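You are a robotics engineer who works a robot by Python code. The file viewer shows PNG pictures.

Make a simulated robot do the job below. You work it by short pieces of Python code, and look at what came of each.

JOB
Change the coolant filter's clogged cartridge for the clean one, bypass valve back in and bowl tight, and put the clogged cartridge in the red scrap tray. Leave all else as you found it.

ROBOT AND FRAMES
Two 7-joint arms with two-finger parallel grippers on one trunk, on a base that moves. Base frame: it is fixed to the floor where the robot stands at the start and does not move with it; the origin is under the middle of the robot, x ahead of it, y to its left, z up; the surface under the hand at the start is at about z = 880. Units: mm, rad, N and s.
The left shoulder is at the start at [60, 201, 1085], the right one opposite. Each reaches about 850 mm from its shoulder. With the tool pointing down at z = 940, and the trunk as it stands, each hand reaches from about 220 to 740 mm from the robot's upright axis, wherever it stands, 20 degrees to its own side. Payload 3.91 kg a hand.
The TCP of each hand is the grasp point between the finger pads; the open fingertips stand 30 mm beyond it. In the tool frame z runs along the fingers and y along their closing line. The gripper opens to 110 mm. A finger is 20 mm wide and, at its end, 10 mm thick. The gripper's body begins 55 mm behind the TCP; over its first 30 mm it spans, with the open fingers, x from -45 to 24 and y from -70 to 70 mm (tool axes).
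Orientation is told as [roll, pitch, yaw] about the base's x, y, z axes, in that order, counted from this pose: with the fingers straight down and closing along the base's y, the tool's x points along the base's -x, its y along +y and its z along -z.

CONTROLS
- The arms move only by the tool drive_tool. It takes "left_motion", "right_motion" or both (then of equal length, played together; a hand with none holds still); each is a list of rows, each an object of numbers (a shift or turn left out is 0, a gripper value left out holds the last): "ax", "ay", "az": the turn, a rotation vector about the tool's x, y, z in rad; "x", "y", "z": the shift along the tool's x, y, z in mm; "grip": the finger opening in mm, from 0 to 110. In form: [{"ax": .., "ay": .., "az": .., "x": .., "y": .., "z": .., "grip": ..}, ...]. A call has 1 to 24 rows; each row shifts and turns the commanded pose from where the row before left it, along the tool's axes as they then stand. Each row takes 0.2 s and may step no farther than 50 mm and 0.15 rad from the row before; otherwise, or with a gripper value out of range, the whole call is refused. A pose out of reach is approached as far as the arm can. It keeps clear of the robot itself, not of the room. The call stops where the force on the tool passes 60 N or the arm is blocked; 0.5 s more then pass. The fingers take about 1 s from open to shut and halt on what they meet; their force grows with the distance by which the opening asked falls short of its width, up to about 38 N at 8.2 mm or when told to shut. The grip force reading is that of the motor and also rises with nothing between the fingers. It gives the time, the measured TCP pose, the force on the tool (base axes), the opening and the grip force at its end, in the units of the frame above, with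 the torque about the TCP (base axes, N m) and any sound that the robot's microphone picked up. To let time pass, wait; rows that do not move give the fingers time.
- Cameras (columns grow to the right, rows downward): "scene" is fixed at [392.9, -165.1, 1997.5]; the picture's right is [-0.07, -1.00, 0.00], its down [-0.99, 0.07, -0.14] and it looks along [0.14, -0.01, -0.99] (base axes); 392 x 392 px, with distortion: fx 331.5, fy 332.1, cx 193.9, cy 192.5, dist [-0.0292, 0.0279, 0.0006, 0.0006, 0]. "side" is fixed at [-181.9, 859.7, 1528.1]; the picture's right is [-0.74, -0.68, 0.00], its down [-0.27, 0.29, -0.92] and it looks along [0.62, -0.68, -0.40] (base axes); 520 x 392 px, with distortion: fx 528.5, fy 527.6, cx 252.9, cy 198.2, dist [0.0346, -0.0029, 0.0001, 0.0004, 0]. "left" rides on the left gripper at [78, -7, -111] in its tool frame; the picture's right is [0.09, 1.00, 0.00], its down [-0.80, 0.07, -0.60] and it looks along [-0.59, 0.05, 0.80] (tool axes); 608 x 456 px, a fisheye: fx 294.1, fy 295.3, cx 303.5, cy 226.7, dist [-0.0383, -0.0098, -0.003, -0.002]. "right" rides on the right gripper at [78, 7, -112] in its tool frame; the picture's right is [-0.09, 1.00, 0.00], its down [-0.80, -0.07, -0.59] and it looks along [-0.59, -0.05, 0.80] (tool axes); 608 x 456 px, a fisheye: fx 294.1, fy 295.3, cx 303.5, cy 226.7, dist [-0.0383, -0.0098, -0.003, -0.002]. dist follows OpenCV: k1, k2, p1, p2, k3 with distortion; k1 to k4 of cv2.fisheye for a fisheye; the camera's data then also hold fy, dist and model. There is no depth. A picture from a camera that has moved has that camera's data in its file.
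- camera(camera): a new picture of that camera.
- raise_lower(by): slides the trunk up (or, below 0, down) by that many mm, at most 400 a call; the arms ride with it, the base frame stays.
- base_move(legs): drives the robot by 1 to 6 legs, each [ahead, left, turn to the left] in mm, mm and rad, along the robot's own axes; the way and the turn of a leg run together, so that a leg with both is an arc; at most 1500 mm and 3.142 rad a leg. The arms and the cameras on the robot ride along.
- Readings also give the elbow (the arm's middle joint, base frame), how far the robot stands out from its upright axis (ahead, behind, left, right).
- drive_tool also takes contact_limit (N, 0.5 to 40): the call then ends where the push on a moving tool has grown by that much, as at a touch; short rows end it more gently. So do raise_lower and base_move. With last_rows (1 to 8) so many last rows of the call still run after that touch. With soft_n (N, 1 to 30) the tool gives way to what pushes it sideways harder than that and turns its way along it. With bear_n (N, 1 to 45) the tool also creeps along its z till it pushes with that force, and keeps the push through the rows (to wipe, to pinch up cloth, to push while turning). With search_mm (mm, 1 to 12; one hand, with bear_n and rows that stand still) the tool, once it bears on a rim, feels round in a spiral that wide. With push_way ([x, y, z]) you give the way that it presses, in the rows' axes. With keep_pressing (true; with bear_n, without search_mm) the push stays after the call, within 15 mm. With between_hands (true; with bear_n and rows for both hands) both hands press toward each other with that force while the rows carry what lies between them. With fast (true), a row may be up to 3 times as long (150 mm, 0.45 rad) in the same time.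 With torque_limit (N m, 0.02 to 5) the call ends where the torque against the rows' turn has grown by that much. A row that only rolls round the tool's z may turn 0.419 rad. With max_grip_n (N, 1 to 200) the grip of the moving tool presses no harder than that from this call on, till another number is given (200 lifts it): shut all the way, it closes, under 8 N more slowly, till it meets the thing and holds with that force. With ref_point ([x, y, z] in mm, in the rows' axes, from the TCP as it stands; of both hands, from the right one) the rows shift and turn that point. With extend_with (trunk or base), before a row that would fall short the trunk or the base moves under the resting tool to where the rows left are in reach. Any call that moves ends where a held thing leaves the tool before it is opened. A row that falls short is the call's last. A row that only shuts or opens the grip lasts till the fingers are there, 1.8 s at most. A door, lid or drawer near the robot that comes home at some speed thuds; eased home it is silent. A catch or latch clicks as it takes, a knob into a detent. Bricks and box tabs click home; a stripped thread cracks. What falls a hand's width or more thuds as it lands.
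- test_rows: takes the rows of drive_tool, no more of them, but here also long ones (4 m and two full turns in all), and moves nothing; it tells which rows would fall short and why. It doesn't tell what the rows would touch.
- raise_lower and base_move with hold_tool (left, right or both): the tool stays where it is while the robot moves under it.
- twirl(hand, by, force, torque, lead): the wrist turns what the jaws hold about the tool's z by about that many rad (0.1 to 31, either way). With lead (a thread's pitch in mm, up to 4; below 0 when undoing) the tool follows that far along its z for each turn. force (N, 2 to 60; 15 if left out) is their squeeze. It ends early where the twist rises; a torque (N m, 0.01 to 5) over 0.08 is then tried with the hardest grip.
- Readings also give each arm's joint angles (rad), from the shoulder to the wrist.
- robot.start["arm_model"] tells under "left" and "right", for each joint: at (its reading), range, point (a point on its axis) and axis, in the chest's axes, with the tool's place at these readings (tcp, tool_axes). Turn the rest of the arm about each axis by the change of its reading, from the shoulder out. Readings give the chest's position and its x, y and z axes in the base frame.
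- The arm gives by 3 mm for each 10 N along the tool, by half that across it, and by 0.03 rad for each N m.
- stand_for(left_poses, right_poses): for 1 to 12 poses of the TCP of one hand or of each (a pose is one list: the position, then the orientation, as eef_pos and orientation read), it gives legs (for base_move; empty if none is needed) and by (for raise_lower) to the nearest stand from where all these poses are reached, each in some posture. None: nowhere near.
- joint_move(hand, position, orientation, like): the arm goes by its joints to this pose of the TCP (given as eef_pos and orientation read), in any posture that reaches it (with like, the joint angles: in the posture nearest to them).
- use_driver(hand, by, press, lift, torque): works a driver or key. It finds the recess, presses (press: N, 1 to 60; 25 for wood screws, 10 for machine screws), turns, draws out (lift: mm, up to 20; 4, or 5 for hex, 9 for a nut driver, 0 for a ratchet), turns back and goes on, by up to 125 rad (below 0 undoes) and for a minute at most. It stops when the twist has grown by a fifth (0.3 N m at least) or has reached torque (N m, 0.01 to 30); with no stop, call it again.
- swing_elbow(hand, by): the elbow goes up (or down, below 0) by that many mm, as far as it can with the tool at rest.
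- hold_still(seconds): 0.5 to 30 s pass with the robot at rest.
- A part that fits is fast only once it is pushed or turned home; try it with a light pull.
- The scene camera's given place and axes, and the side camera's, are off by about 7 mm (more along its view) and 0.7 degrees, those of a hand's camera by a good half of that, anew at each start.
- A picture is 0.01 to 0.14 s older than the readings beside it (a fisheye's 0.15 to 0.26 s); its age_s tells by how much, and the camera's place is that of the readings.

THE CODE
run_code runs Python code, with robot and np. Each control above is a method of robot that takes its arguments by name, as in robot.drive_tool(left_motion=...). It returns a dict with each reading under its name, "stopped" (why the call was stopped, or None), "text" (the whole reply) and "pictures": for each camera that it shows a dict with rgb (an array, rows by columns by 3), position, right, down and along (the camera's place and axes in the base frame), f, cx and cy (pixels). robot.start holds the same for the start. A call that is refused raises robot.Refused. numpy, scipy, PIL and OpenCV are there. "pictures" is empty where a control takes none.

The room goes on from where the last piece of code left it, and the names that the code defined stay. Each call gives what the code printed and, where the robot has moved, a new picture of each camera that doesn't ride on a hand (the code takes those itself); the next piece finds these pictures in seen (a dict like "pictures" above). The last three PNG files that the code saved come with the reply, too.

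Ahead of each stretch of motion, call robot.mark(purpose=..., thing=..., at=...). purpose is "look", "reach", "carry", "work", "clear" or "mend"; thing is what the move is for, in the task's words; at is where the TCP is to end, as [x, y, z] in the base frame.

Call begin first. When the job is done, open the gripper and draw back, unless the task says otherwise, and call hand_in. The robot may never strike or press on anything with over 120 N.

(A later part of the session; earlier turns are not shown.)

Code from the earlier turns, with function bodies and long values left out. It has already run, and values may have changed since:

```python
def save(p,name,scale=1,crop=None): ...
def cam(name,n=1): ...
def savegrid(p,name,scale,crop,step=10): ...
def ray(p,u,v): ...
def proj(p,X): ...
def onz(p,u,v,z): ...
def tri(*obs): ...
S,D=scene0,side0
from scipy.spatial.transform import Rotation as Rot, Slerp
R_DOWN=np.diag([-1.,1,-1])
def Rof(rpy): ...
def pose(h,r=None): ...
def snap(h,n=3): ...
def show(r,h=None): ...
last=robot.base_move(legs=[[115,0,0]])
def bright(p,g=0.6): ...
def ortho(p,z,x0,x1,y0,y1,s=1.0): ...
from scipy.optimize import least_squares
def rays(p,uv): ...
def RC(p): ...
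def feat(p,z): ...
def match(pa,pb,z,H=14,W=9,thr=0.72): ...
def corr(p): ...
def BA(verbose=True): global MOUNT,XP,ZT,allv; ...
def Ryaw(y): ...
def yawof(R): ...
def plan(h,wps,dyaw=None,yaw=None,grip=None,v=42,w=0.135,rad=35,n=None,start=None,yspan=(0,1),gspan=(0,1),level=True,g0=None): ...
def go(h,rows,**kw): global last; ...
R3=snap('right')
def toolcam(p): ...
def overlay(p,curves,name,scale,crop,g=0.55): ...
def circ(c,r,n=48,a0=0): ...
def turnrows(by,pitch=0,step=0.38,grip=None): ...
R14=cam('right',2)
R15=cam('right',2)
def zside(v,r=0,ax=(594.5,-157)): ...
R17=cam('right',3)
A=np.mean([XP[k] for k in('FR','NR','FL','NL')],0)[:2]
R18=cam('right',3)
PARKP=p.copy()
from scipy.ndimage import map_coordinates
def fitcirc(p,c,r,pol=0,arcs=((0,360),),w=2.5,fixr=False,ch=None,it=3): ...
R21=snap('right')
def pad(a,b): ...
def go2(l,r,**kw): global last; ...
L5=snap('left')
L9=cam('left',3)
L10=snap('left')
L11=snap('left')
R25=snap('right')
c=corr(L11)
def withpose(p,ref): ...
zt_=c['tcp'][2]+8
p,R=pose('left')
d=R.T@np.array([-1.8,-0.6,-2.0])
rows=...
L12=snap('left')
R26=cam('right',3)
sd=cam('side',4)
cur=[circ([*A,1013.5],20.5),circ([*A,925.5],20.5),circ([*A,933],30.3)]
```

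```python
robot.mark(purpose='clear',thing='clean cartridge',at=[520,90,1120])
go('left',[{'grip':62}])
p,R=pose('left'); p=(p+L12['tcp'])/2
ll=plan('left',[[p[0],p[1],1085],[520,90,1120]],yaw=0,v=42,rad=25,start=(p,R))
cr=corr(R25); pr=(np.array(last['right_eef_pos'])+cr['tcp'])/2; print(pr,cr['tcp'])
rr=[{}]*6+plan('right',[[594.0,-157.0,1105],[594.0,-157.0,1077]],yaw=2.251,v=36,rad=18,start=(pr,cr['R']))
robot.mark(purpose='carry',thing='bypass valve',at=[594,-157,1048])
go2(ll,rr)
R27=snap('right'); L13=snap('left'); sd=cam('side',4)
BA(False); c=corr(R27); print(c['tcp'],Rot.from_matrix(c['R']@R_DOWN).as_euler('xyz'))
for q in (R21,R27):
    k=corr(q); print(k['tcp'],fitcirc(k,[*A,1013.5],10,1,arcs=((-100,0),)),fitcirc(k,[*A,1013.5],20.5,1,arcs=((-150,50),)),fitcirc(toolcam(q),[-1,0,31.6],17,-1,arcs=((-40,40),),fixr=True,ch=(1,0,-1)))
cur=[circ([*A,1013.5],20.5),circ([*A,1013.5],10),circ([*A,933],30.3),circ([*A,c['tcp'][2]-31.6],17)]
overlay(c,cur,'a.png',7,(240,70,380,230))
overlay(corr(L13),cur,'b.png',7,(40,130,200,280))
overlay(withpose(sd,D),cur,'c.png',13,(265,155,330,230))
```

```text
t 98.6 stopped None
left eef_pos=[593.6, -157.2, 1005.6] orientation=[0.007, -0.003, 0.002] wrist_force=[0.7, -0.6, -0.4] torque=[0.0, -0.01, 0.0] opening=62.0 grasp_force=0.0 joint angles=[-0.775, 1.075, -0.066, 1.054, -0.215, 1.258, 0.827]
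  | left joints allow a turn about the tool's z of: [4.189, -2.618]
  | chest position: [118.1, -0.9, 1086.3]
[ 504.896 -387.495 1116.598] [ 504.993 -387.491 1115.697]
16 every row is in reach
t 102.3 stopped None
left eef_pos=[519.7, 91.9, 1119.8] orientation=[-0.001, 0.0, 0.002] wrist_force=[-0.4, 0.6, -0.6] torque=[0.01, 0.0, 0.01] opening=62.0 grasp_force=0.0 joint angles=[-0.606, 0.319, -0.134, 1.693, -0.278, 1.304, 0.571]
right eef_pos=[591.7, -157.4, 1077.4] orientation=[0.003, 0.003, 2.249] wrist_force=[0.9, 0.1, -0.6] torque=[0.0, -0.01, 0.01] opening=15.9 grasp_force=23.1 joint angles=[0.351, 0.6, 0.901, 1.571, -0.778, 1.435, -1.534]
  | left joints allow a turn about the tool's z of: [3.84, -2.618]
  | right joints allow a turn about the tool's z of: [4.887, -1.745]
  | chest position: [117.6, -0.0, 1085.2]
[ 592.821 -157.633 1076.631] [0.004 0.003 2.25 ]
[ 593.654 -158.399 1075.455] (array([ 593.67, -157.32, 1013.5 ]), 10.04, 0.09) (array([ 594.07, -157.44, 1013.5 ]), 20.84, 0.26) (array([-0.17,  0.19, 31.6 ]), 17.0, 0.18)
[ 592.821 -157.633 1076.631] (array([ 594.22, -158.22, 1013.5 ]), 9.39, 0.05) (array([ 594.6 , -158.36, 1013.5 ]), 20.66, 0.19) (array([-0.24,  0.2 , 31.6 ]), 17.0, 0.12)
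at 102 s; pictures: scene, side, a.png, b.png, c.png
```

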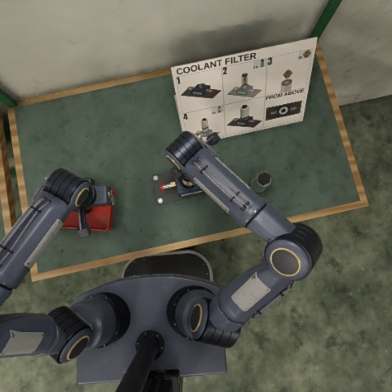

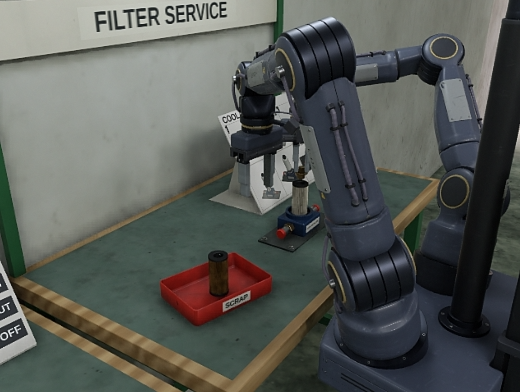

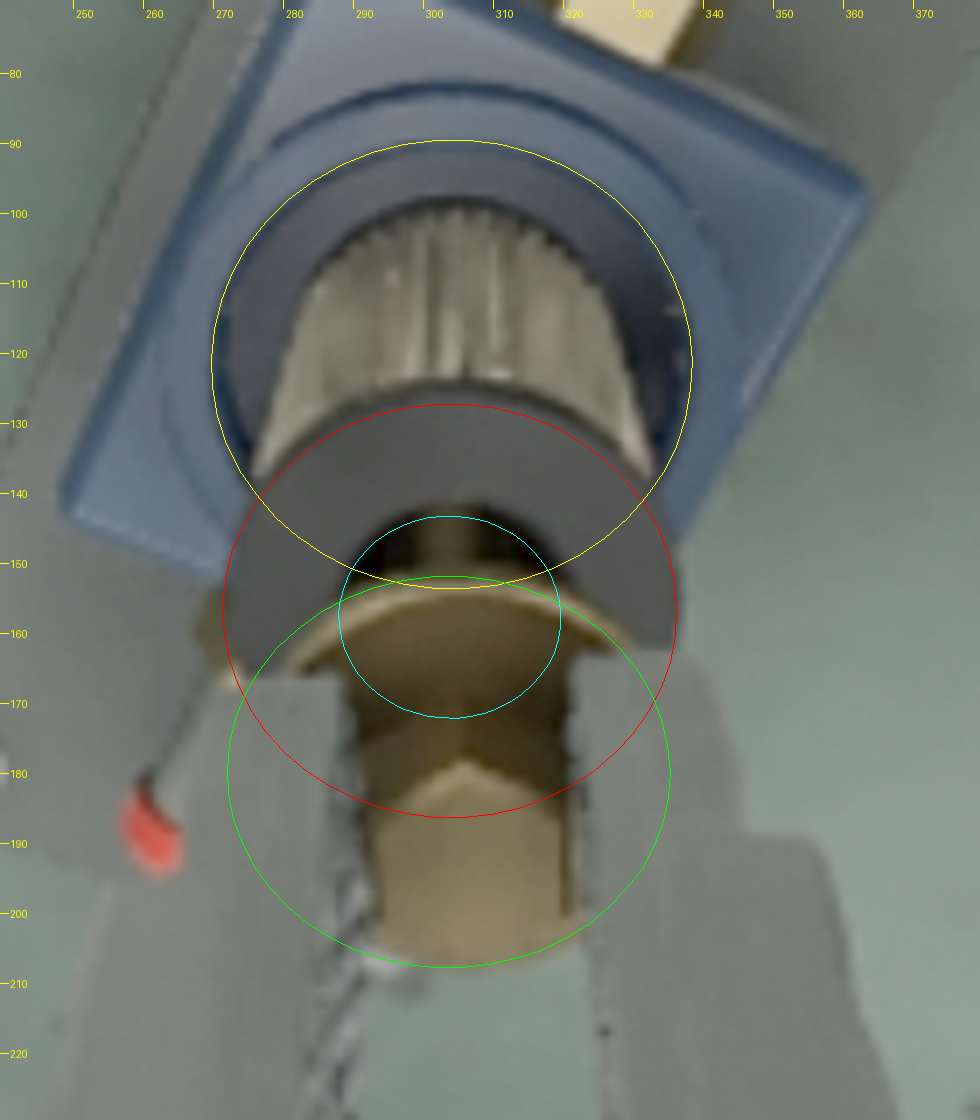

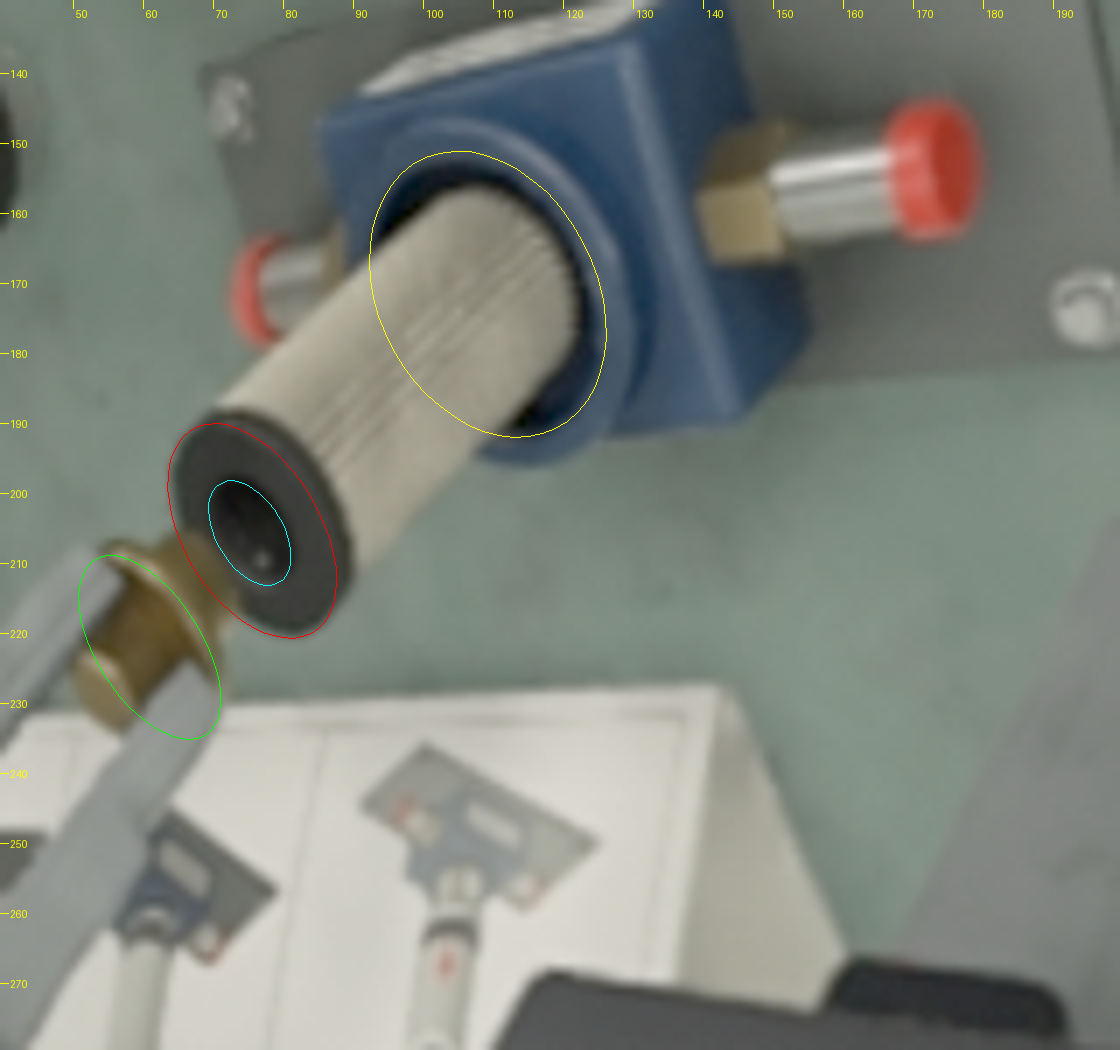

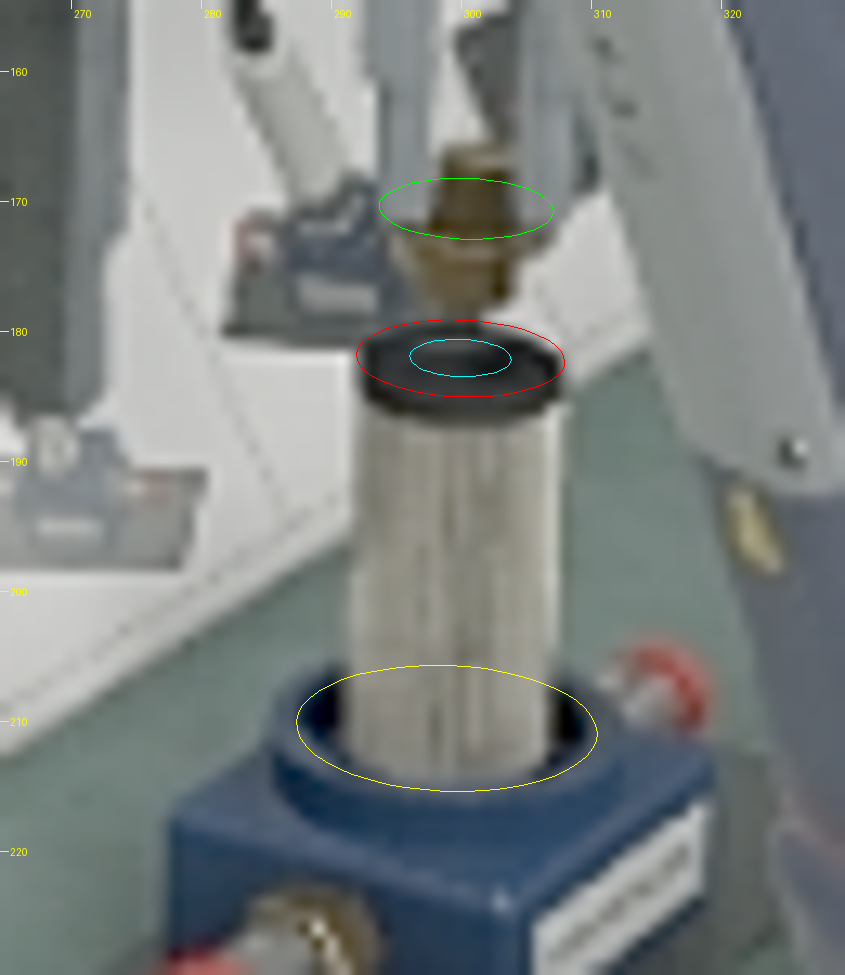

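```python
R=c['R']; d=R.T@np.array([1.6,-0.55,-3.0]); dn=R.T@np.array([0,0,-1.])
def dr(v): return dict(zip('xyz',map(float,v)))
rows=[dr(d),dr(dn*4),dr(dn*3)]+[dr(dn*2)]*7+[dr(dn*1.5)]*8
go('right',rows,contact_limit=6)
R28=snap('right'); L14=cam('left',3); sd=cam('side',4)
cur=[circ([*A,1013.5],20.5),circ([*A,1016.7],17),circ([*A,933],30.3)]
overlay(toolcam(R28),[circ([0,0,19.3],8.1,6),circ([0,0,31.6],17),circ([0,0,34.8],20),circ([0,0,115.3],30.5)],'a.png',7,(240,70,380,230))
overlay(withpose(L14,L13),cur,'b.png',7,(40,130,200,280))
savegrid(bright(sd),'c.png',9,(250,140,345,260))
```

```text
t 105.9 stopped stopped in row 16 (right hand): the force on the tool changed by as much as was asked; the commanded pose now lies on the row's line, as far along as the tool got
right eef_pos=[593.2, -158.3, 1049.5] orientation=[0.003, 0.001, 2.249] wrist_force=[-0.3, 0.7, -0.7] torque=[0.0, 0.01, -0.01] opening=15.9 grasp_force=22.4 joint angles=[0.356, 0.635, 0.873, 1.607, -0.81, 1.372, -1.518]
  | right joints allow a turn about the tool's z of: [4.887, -1.745]
  | chest position: [117.6, -0.0, 1085.1]
  | stopped in row 16 (right hand): the force on the tool changed by as much as was asked; the commanded pose now lies on the row's line, as far along as the tool got
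at 106 s; pictures: scene, side, a.png, b.png, c.png
```

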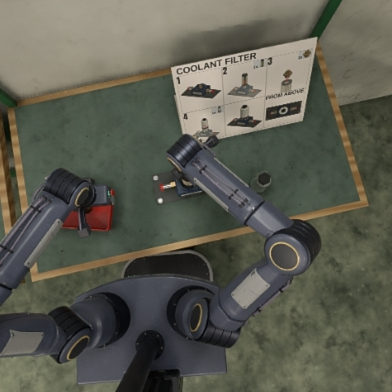

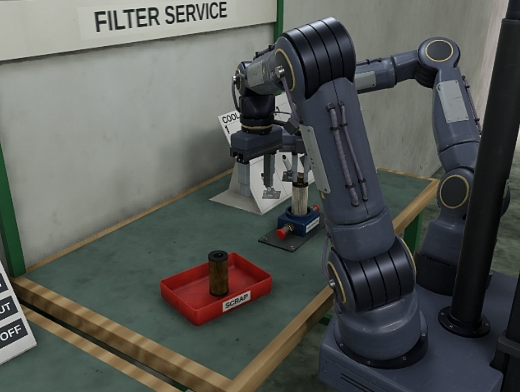

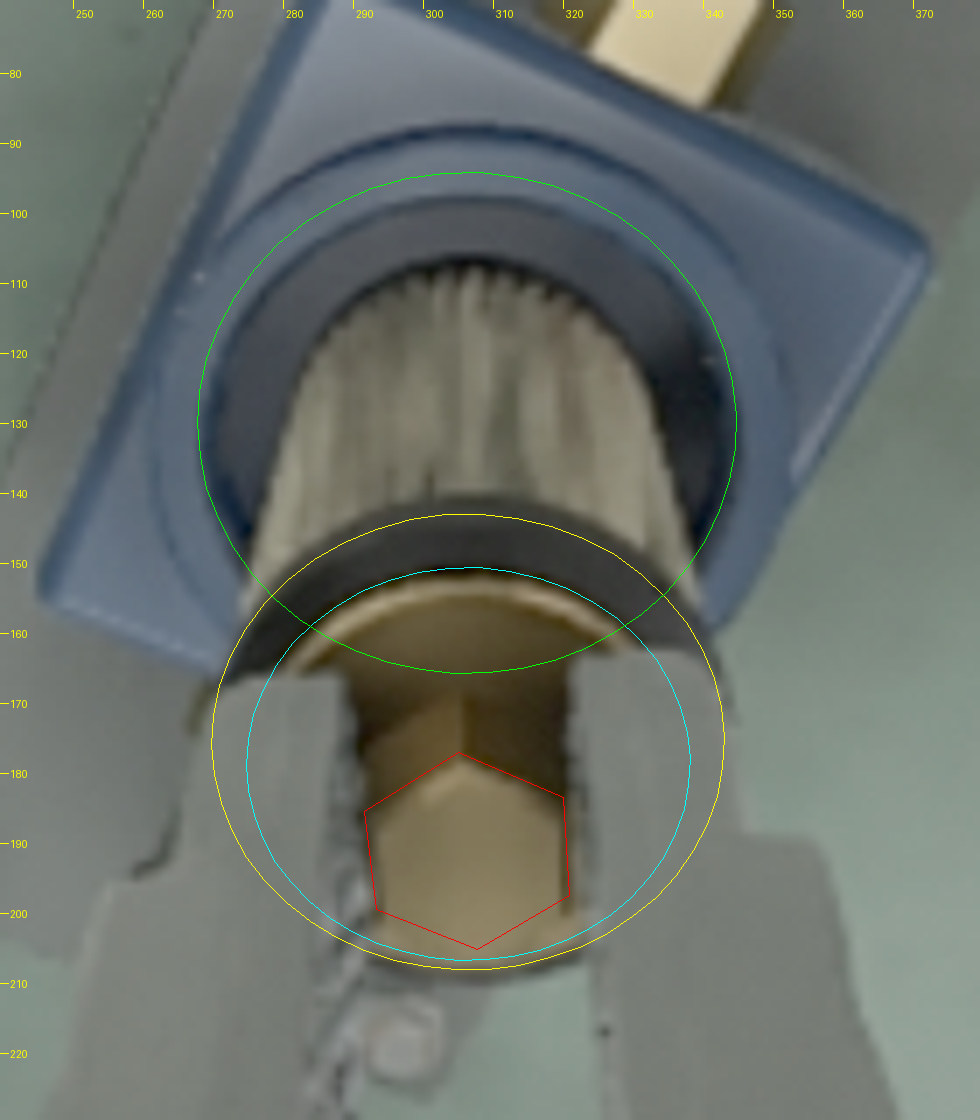

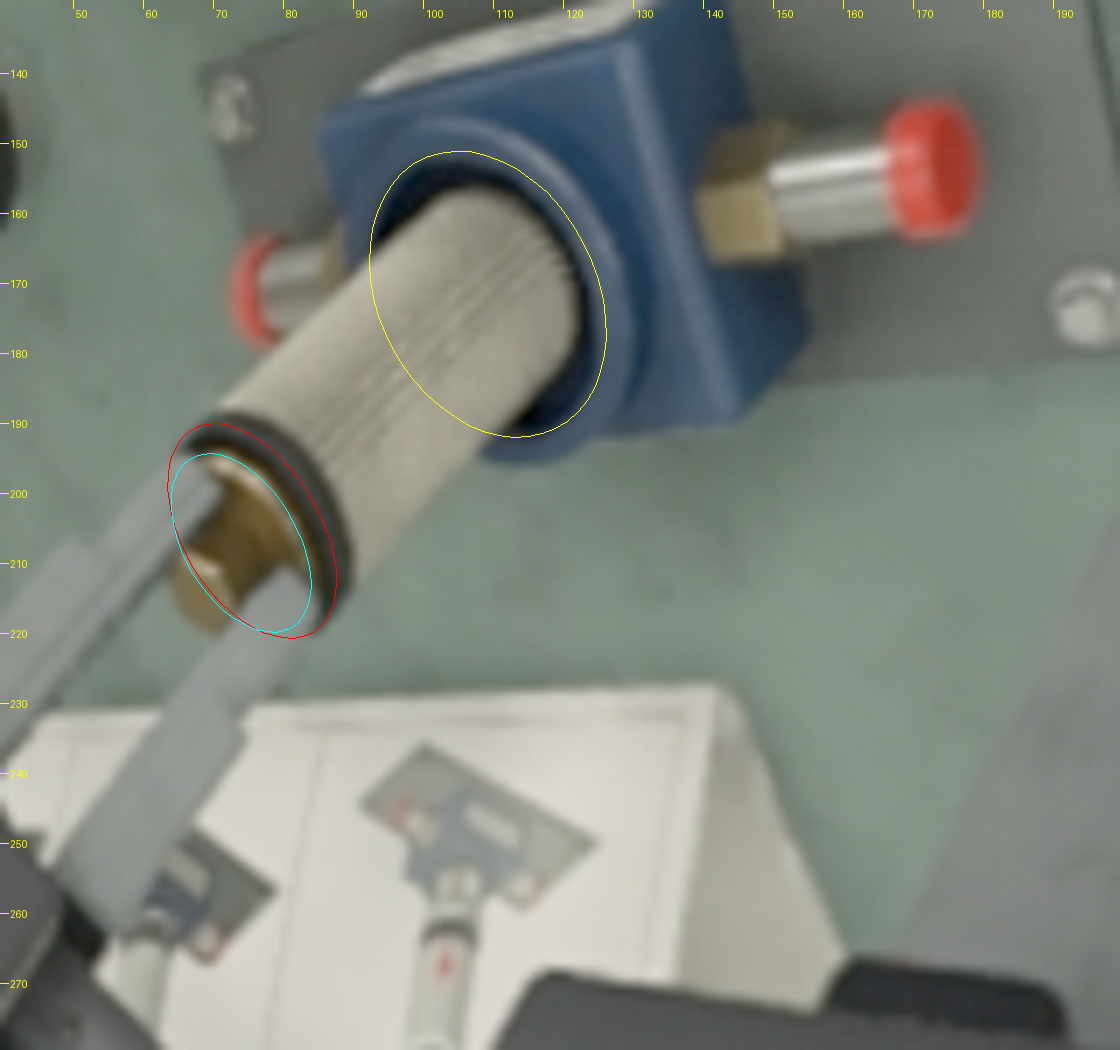

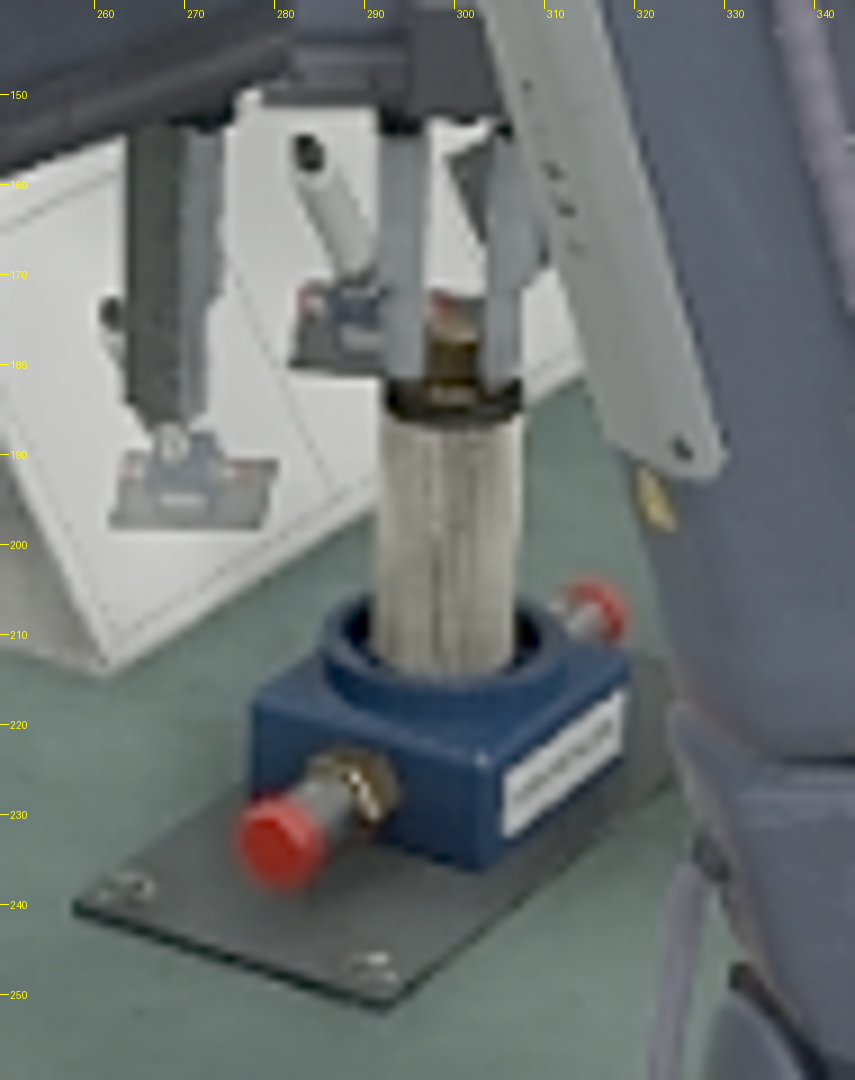

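```python
def fithex(p,c,a0,r=18.5,edges=range(6),w=4,freez=False):
    """fit the silhouette edges of the hex's top face (brighter outside)"""
    g=((p['rgb']/255.)**0.55).mean(2); c=np.array(c,float)
    for it in range(4):
        E=[];K=[]
        for k in edges:
            an=a0+(k+.5)*np.pi/3; n=np.array([np.cos(an),np.sin(an),0]); t=np.array([-n[1],n[0],0])
            for s in np.linspace(-.35,.35,9)*r:
                rr=r*.866+np.linspace(-w,w,61); P3=c+t*s+n*rr[:,None]; uv=proj(p,P3)
                v=map_coordinates(g,[uv[:,1],uv[:,0]],order=3); E.append(P3[np.gradient(v).argmax(),:2]); K.append(k)
        E=np.array(E);K=np.array(K)
        f=lambda x:(E[:,0]-x[0])*np.cos(x[2]+(K+.5)*np.pi/3)+(E[:,1]-x[1])*np.sin(x[2]+(K+.5)*np.pi/3)-x[3]*.866
        s=least_squares(f,[c[0],c[1],a0,r],loss='cauchy',f_scale=.25); c[:2]=s.x[:2]; a0,r=s.x[2:]; w=max(1,w*.6)
    return c.round(2),round(float(a0),3),round(float(r),2),round(float(np.median(abs(s.fun))),2)
for nm,q in (('R3',R3),('R14',R14),('R15',R15),('R17',R17),('R18',R18)): print(nm,fithex(toolcam(q),[1,0,18.5],0,edges=(1,2,3,4),w=2.5))
H=fithex(toolcam(R18),[2,0,18.5],0,edges=(1,2,3,4))[0]
BP=PARKP+Ryaw(2.898)@H; print(BP)
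robot.mark(purpose='clear',thing='bypass valve',at=[594,-158,1095])
go('right',[{'grip':32}],max_grip_n=200)
p,R=pose('right'); p=(p+np.array([594.2,-158.1,1048.5]))/2
robot.mark(purpose='reach',thing='filter bowl',at=[BP[0],BP[1],1032])
rows=plan('right',[[p[0],p[1],1098],[BP[0],BP[1],1088],[BP[0],BP[1],1054]],yaw=2.898,yspan=(0.15,0.85),grip=54,rad=25,v=36,start=(p,R))
print(robot.test_rows(right_motion=rows)['text'])
go('right',rows)
R29=snap('right'); L15=cam('left',3); sd=cam('side',4)
BA(False); c=corr(R29); print(c['tcp'],Rot.from_matrix(c['R']@R_DOWN).as_euler('xyz'))
for z in (38,40,42): print(fithex(toolcam(R29),[0,0,z],0,edges=(1,2,3,4)))
overlay(toolcam(R29),[circ([0,0,39.5],18.5,6),circ([0,0,53.5],18.5,6)],'a.png',6,(230,60,390,240))
savegrid(bright(L15),'b.png',7,(40,130,200,280))
savegrid(bright(sd),'c.png',9,(250,140,345,260))
```

```text
R3 (array([ 0.63,  0.01, 18.5 ]), -0.003, 18.58, 0.07)
R14 (array([ 1.09,  0.06, 18.5 ]), -0.029, 18.34, 0.06)
R15 (array([ 1.12,  0.11, 18.5 ]), -0.028, 18.4, 0.08)
R17 (array([ 1.18,  0.08, 18.5 ]), -0.038, 18.43, 0.08)
R18 (array([ 2.96,  0.73, 18.5 ]), -0.042, 18.47, 0.1)
[ 566.497 -387.289 1014.533]
t 106.7 stopped None
right eef_pos=[595.7, -159.0, 1049.0] orientation=[0.003, 0.001, 2.249] wrist_force=[-0.8, -0.4, 2.4] torque=[0.02, -0.03, 0.03] opening=31.6 grasp_force=0.1 joint angles=[0.361, 0.634, 0.873, 1.609, -0.808, 1.37, -1.522]
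  | right joints allow a turn about the tool's z of: [4.887, -1.745]
  | chest position: [117.5, -0.0, 1085.2]
every row is in reach
t 109.3 stopped None
right eef_pos=[565.8, -386.6, 1053.0] orientation=[-0.002, -0.002, 2.895] wrist_force=[0.0, -0.2, -0.2] torque=[-0.01, 0.02, 0.01] opening=53.9 grasp_force=0.0 joint angles=[1.016, 0.492, 1.038, 1.557, -0.785, 1.379, -2.747]
  | right joints allow a turn about the tool's z of: [6.109, -0.349]
  | chest position: [118.2, -1.1, 1086.1]
[ 566.955 -386.255 1055.779] [-0.004 -0.     2.896]
(array([ 1.71,  0.58, 38.  ]), -0.04, 17.89, 0.1)
(array([ 0.72,  0.51, 40.  ]), -0.039, 18.12, 0.08)
(array([-0.25,  0.43, 42.  ]), -0.039, 18.37, 0.09)
at 109 s; pictures: scene, side, a.png, b.png, c.png
```

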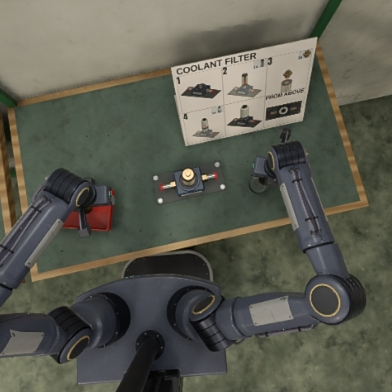

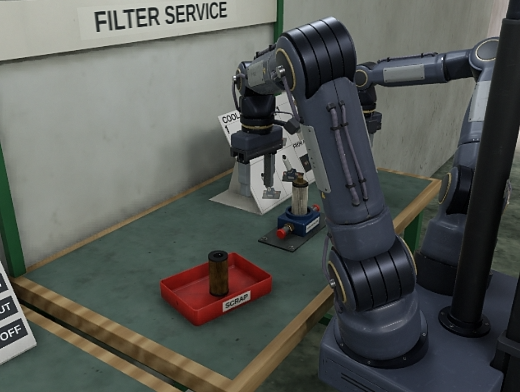

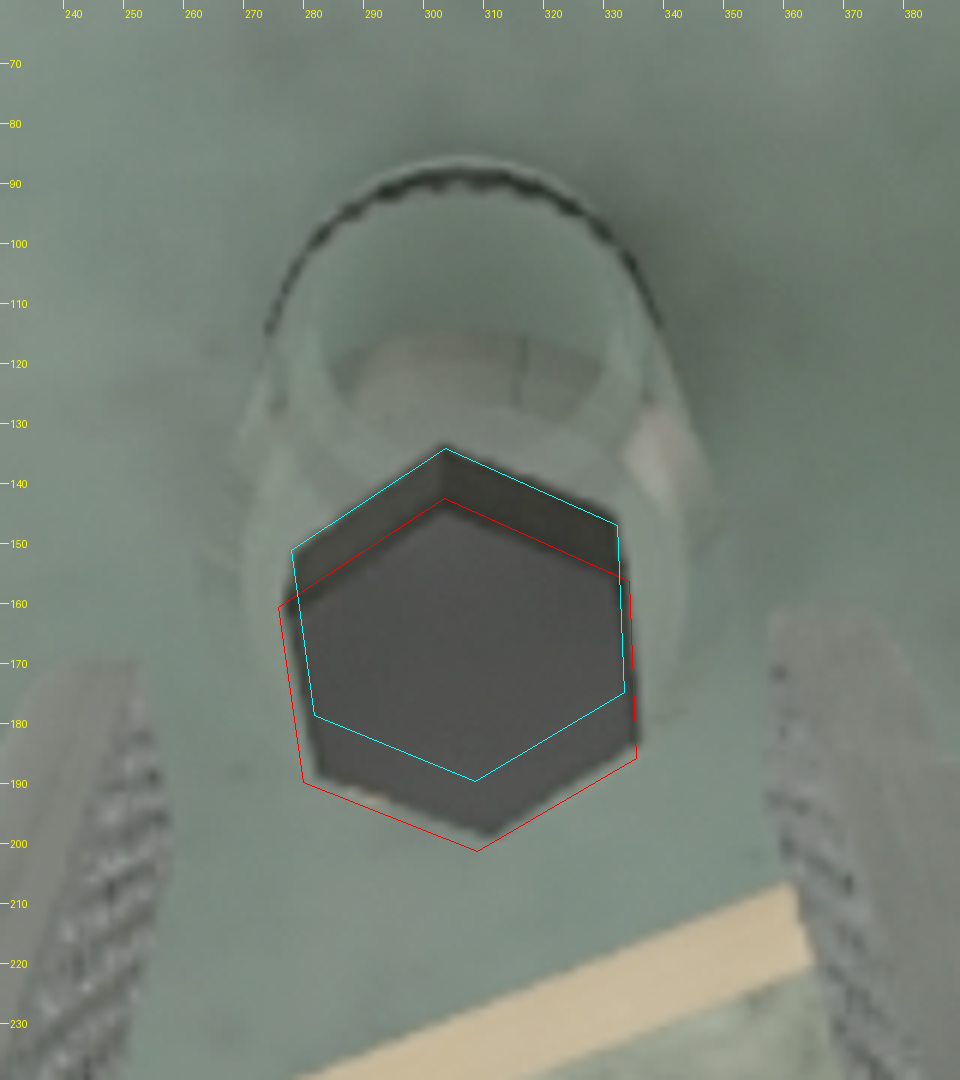

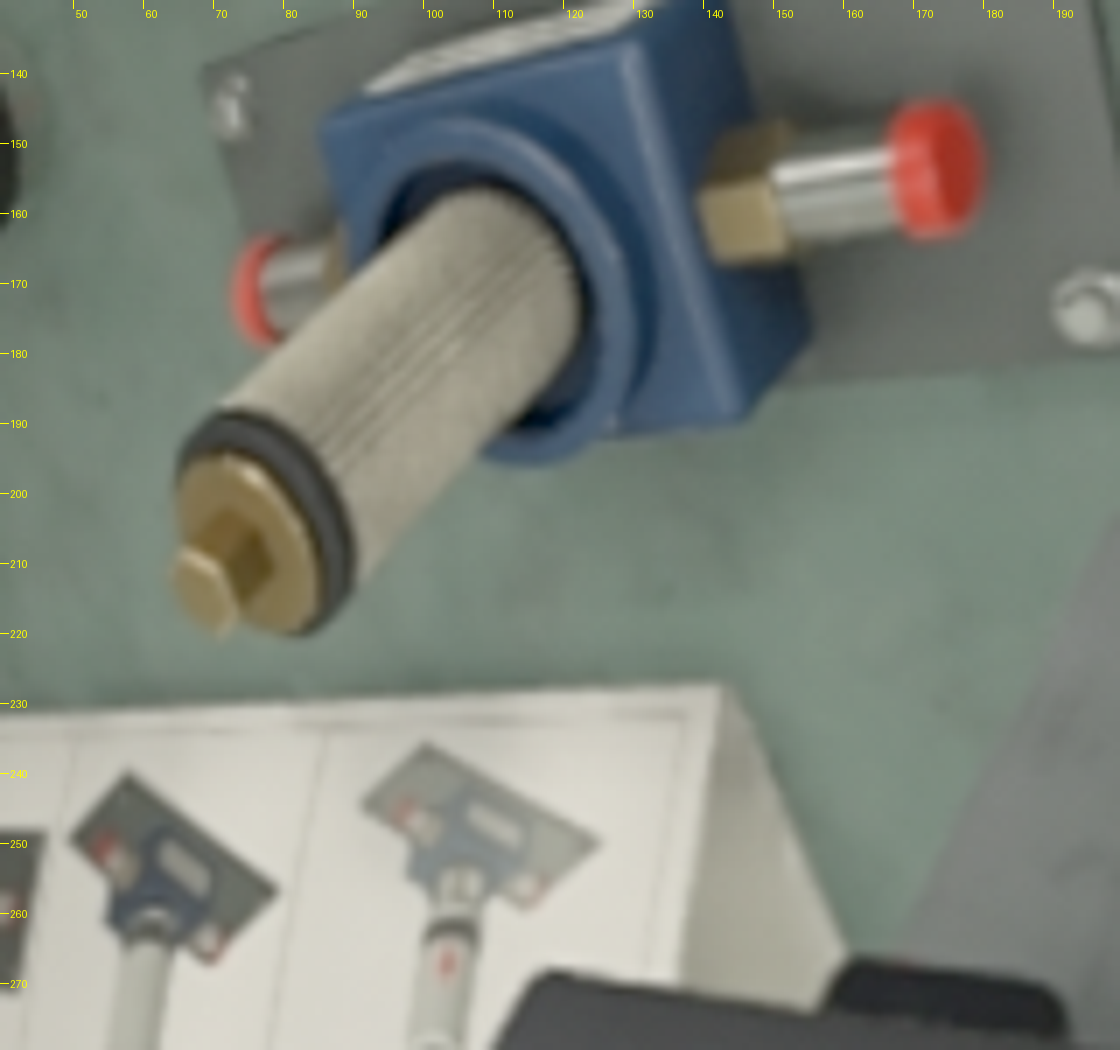

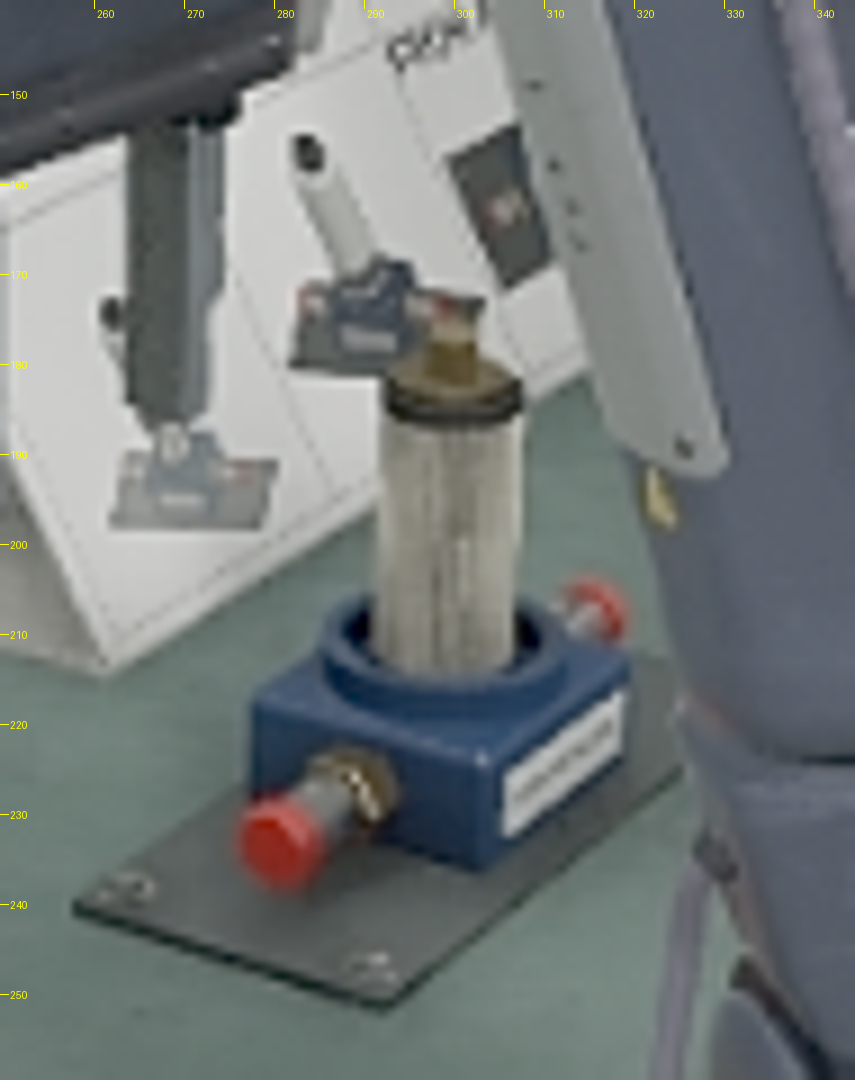

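```python
tg=c['tcp']+c['R']@np.array([-0.2,0.45,41.5])+[0,0,18.2]
go('right',plan('right',[tg],yaw=2.896+0.039,v=9,start=(c['tcp'],Rof([-0.003,-0.001,2.896]))),contact_limit=4)
q=cam('right',2); q['hand']='right'; print(fithex(toolcam(q),[0,0,18.5],0,edges=(1,2,3,4),w=2.5))
if not last['stopped']:
    go('right',[{'grip':0},{}],max_grip_n=200)
R30=snap('right'); print(fithex(toolcam(R30),[0,0,18.5],0,edges=(1,2,3,4),w=2.5))
for nm,q in (('R3',R3),('R14',R14),('R15',R15),('R17',R17),('R18',R18),('R30',R30)): print(nm,fitcirc(toolcam(q),[0,0,139],30,1,arcs=((-75,75),),w=2.5,fixr=True))
overlay(toolcam(R30),[circ([0,0,17.7],18.5,6),circ([0,0,31.7],18.5,6),circ([0,0,139],30)],'a.png',6,(230,60,390,240))
```

```text
t 110.8 stopped None
right eef_pos=[566.6, -388.0, 1030.2] orientation=[0.001, 0.0, 2.935] wrist_force=[-0.9, -0.5, 0.5] torque=[0.01, -0.04, -0.01] opening=53.9 grasp_force=0.0 joint angles=[1.018, 0.525, 1.019, 1.59, -0.824, 1.33, -2.765]
  | right joints allow a turn about the tool's z of: [6.109, -0.349]
  | chest position: [118.2, -1.0, 1086.1]
(array([-1.32, -0.29, 18.5 ]), -0.017, 18.66, 0.08)
t 111.8 stopped None
right eef_pos=[566.4, -386.5, 1030.4] orientation=[-0.001, 0.002, 2.935] wrist_force=[0.7, 1.2, 0.6] torque=[0.0, -0.02, -0.05] opening=36.9 grasp_force=38.5 joint angles=[1.018, 0.525, 1.019, 1.592, -0.822, 1.326, -2.765]
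  | right joints allow a turn about the tool's z of: [6.109, -0.349]
  | chest position: [118.2, -1.0, 1086.1]
(array([-1.99, -0.11, 18.5 ]), -0.003, 18.75, 0.07)
R3 (array([  1.84,  -0.17, 139.  ]), 30.0, 0.16)
R14 (array([  2.17,   0.87, 139.  ]), 30.0, 0.11)
R15 (array([  0.73,   1.37, 139.  ]), 30.0, 0.36)
R17 (array([  0.24,  -0.2 , 139.  ]), 30.0, 0.15)
R18 (array([  0.66,   0.13, 139.  ]), 30.0, 0.23)
R30 (array([ -3.01,  -0.24, 139.  ]), 30.0, 0.21)
at 112 s; pictures: scene, side, a.png
```

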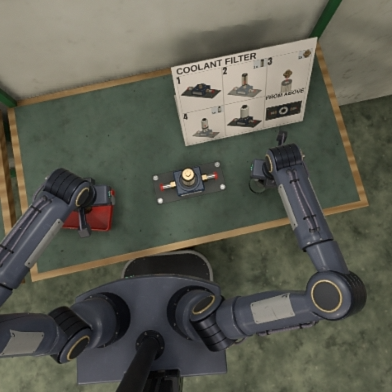

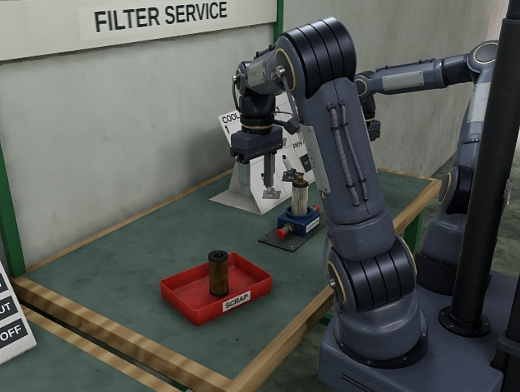

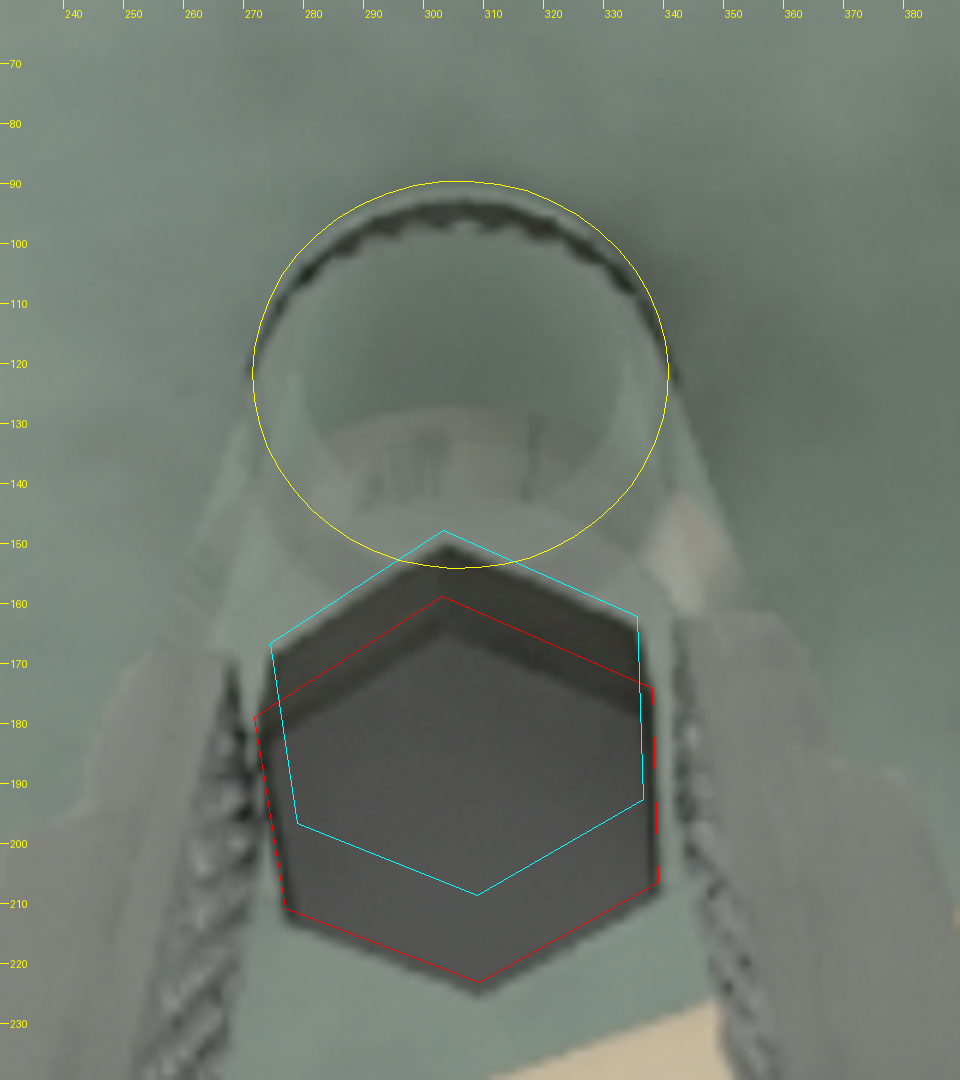

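```python
robot.mark(purpose='carry',thing='filter bowl',at=[594,-156.5,1082])
p=np.array([566.8,-387.0,1031.0]); R=Rof([0,0.001,2.935])
rows=plan('right',[[569,-365,1212],[594.3,-156.6,1220],[594.3,-156.6,1190]],dyaw=0.57,yspan=(0.15,0.9),rad=28,v=34,start=(p,R))
t=robot.test_rows(right_motion=rows)['text']; print(len(rows),t)
if t.startswith('every'): go('right',rows)
R31=snap('right'); L16=cam('left',3); sd=cam('side',4)
BA(False); c=corr(R31); print(c['tcp'],Rot.from_matrix(c['R']@R_DOWN).as_euler('xyz'))
print(fithex(toolcam(R31),[-2,0,18.5],0,edges=(1,2,3,4),w=2.5),fitcirc(toolcam(R31),[-3,0,139],30,1,arcs=((-75,75),),w=2.5,fixr=True))
zb=c['tcp'][2]-152
cur=[circ([*A,zb],27.5),circ([*A,zb+16],29),circ([*A,zb+33],29),circ([*A,1013.5],20.5)]
overlay(c,cur,'a.png',7,(240,40,380,200))
overlay(withpose(L16,L13),cur,'b.png',8,(20,150,140,280))
overlay(withpose(sd,D),cur,'c.png',10,(265,110,330,220))
```

```text
14 every row is in reach
t 115.1 stopped None
right eef_pos=[593.6, -156.2, 1189.9] orientation=[0.003, 0.001, -2.779] wrist_force=[0.4, 0.0, -0.6] torque=[0.03, 0.02, 0.04] opening=36.9 grasp_force=37.8 joint angles=[0.319, 0.606, 1.126, 1.295, -0.808, 1.792, -2.798]
  | right joints allow a turn about the tool's z of: [6.109, -0.349]
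  | chest position: [119.1, -1.1, 1087.2]
[ 594.225 -156.303 1187.862] [ 0.004  0.    -2.777]
(array([-2.02, -0.07, 18.5 ]), -0.001, 18.68, 0.08) (array([ -2.85,  -0.28, 139.  ]), 30.0, 0.2)
at 115 s; pictures: scene, side, a.png, b.png, c.png
```

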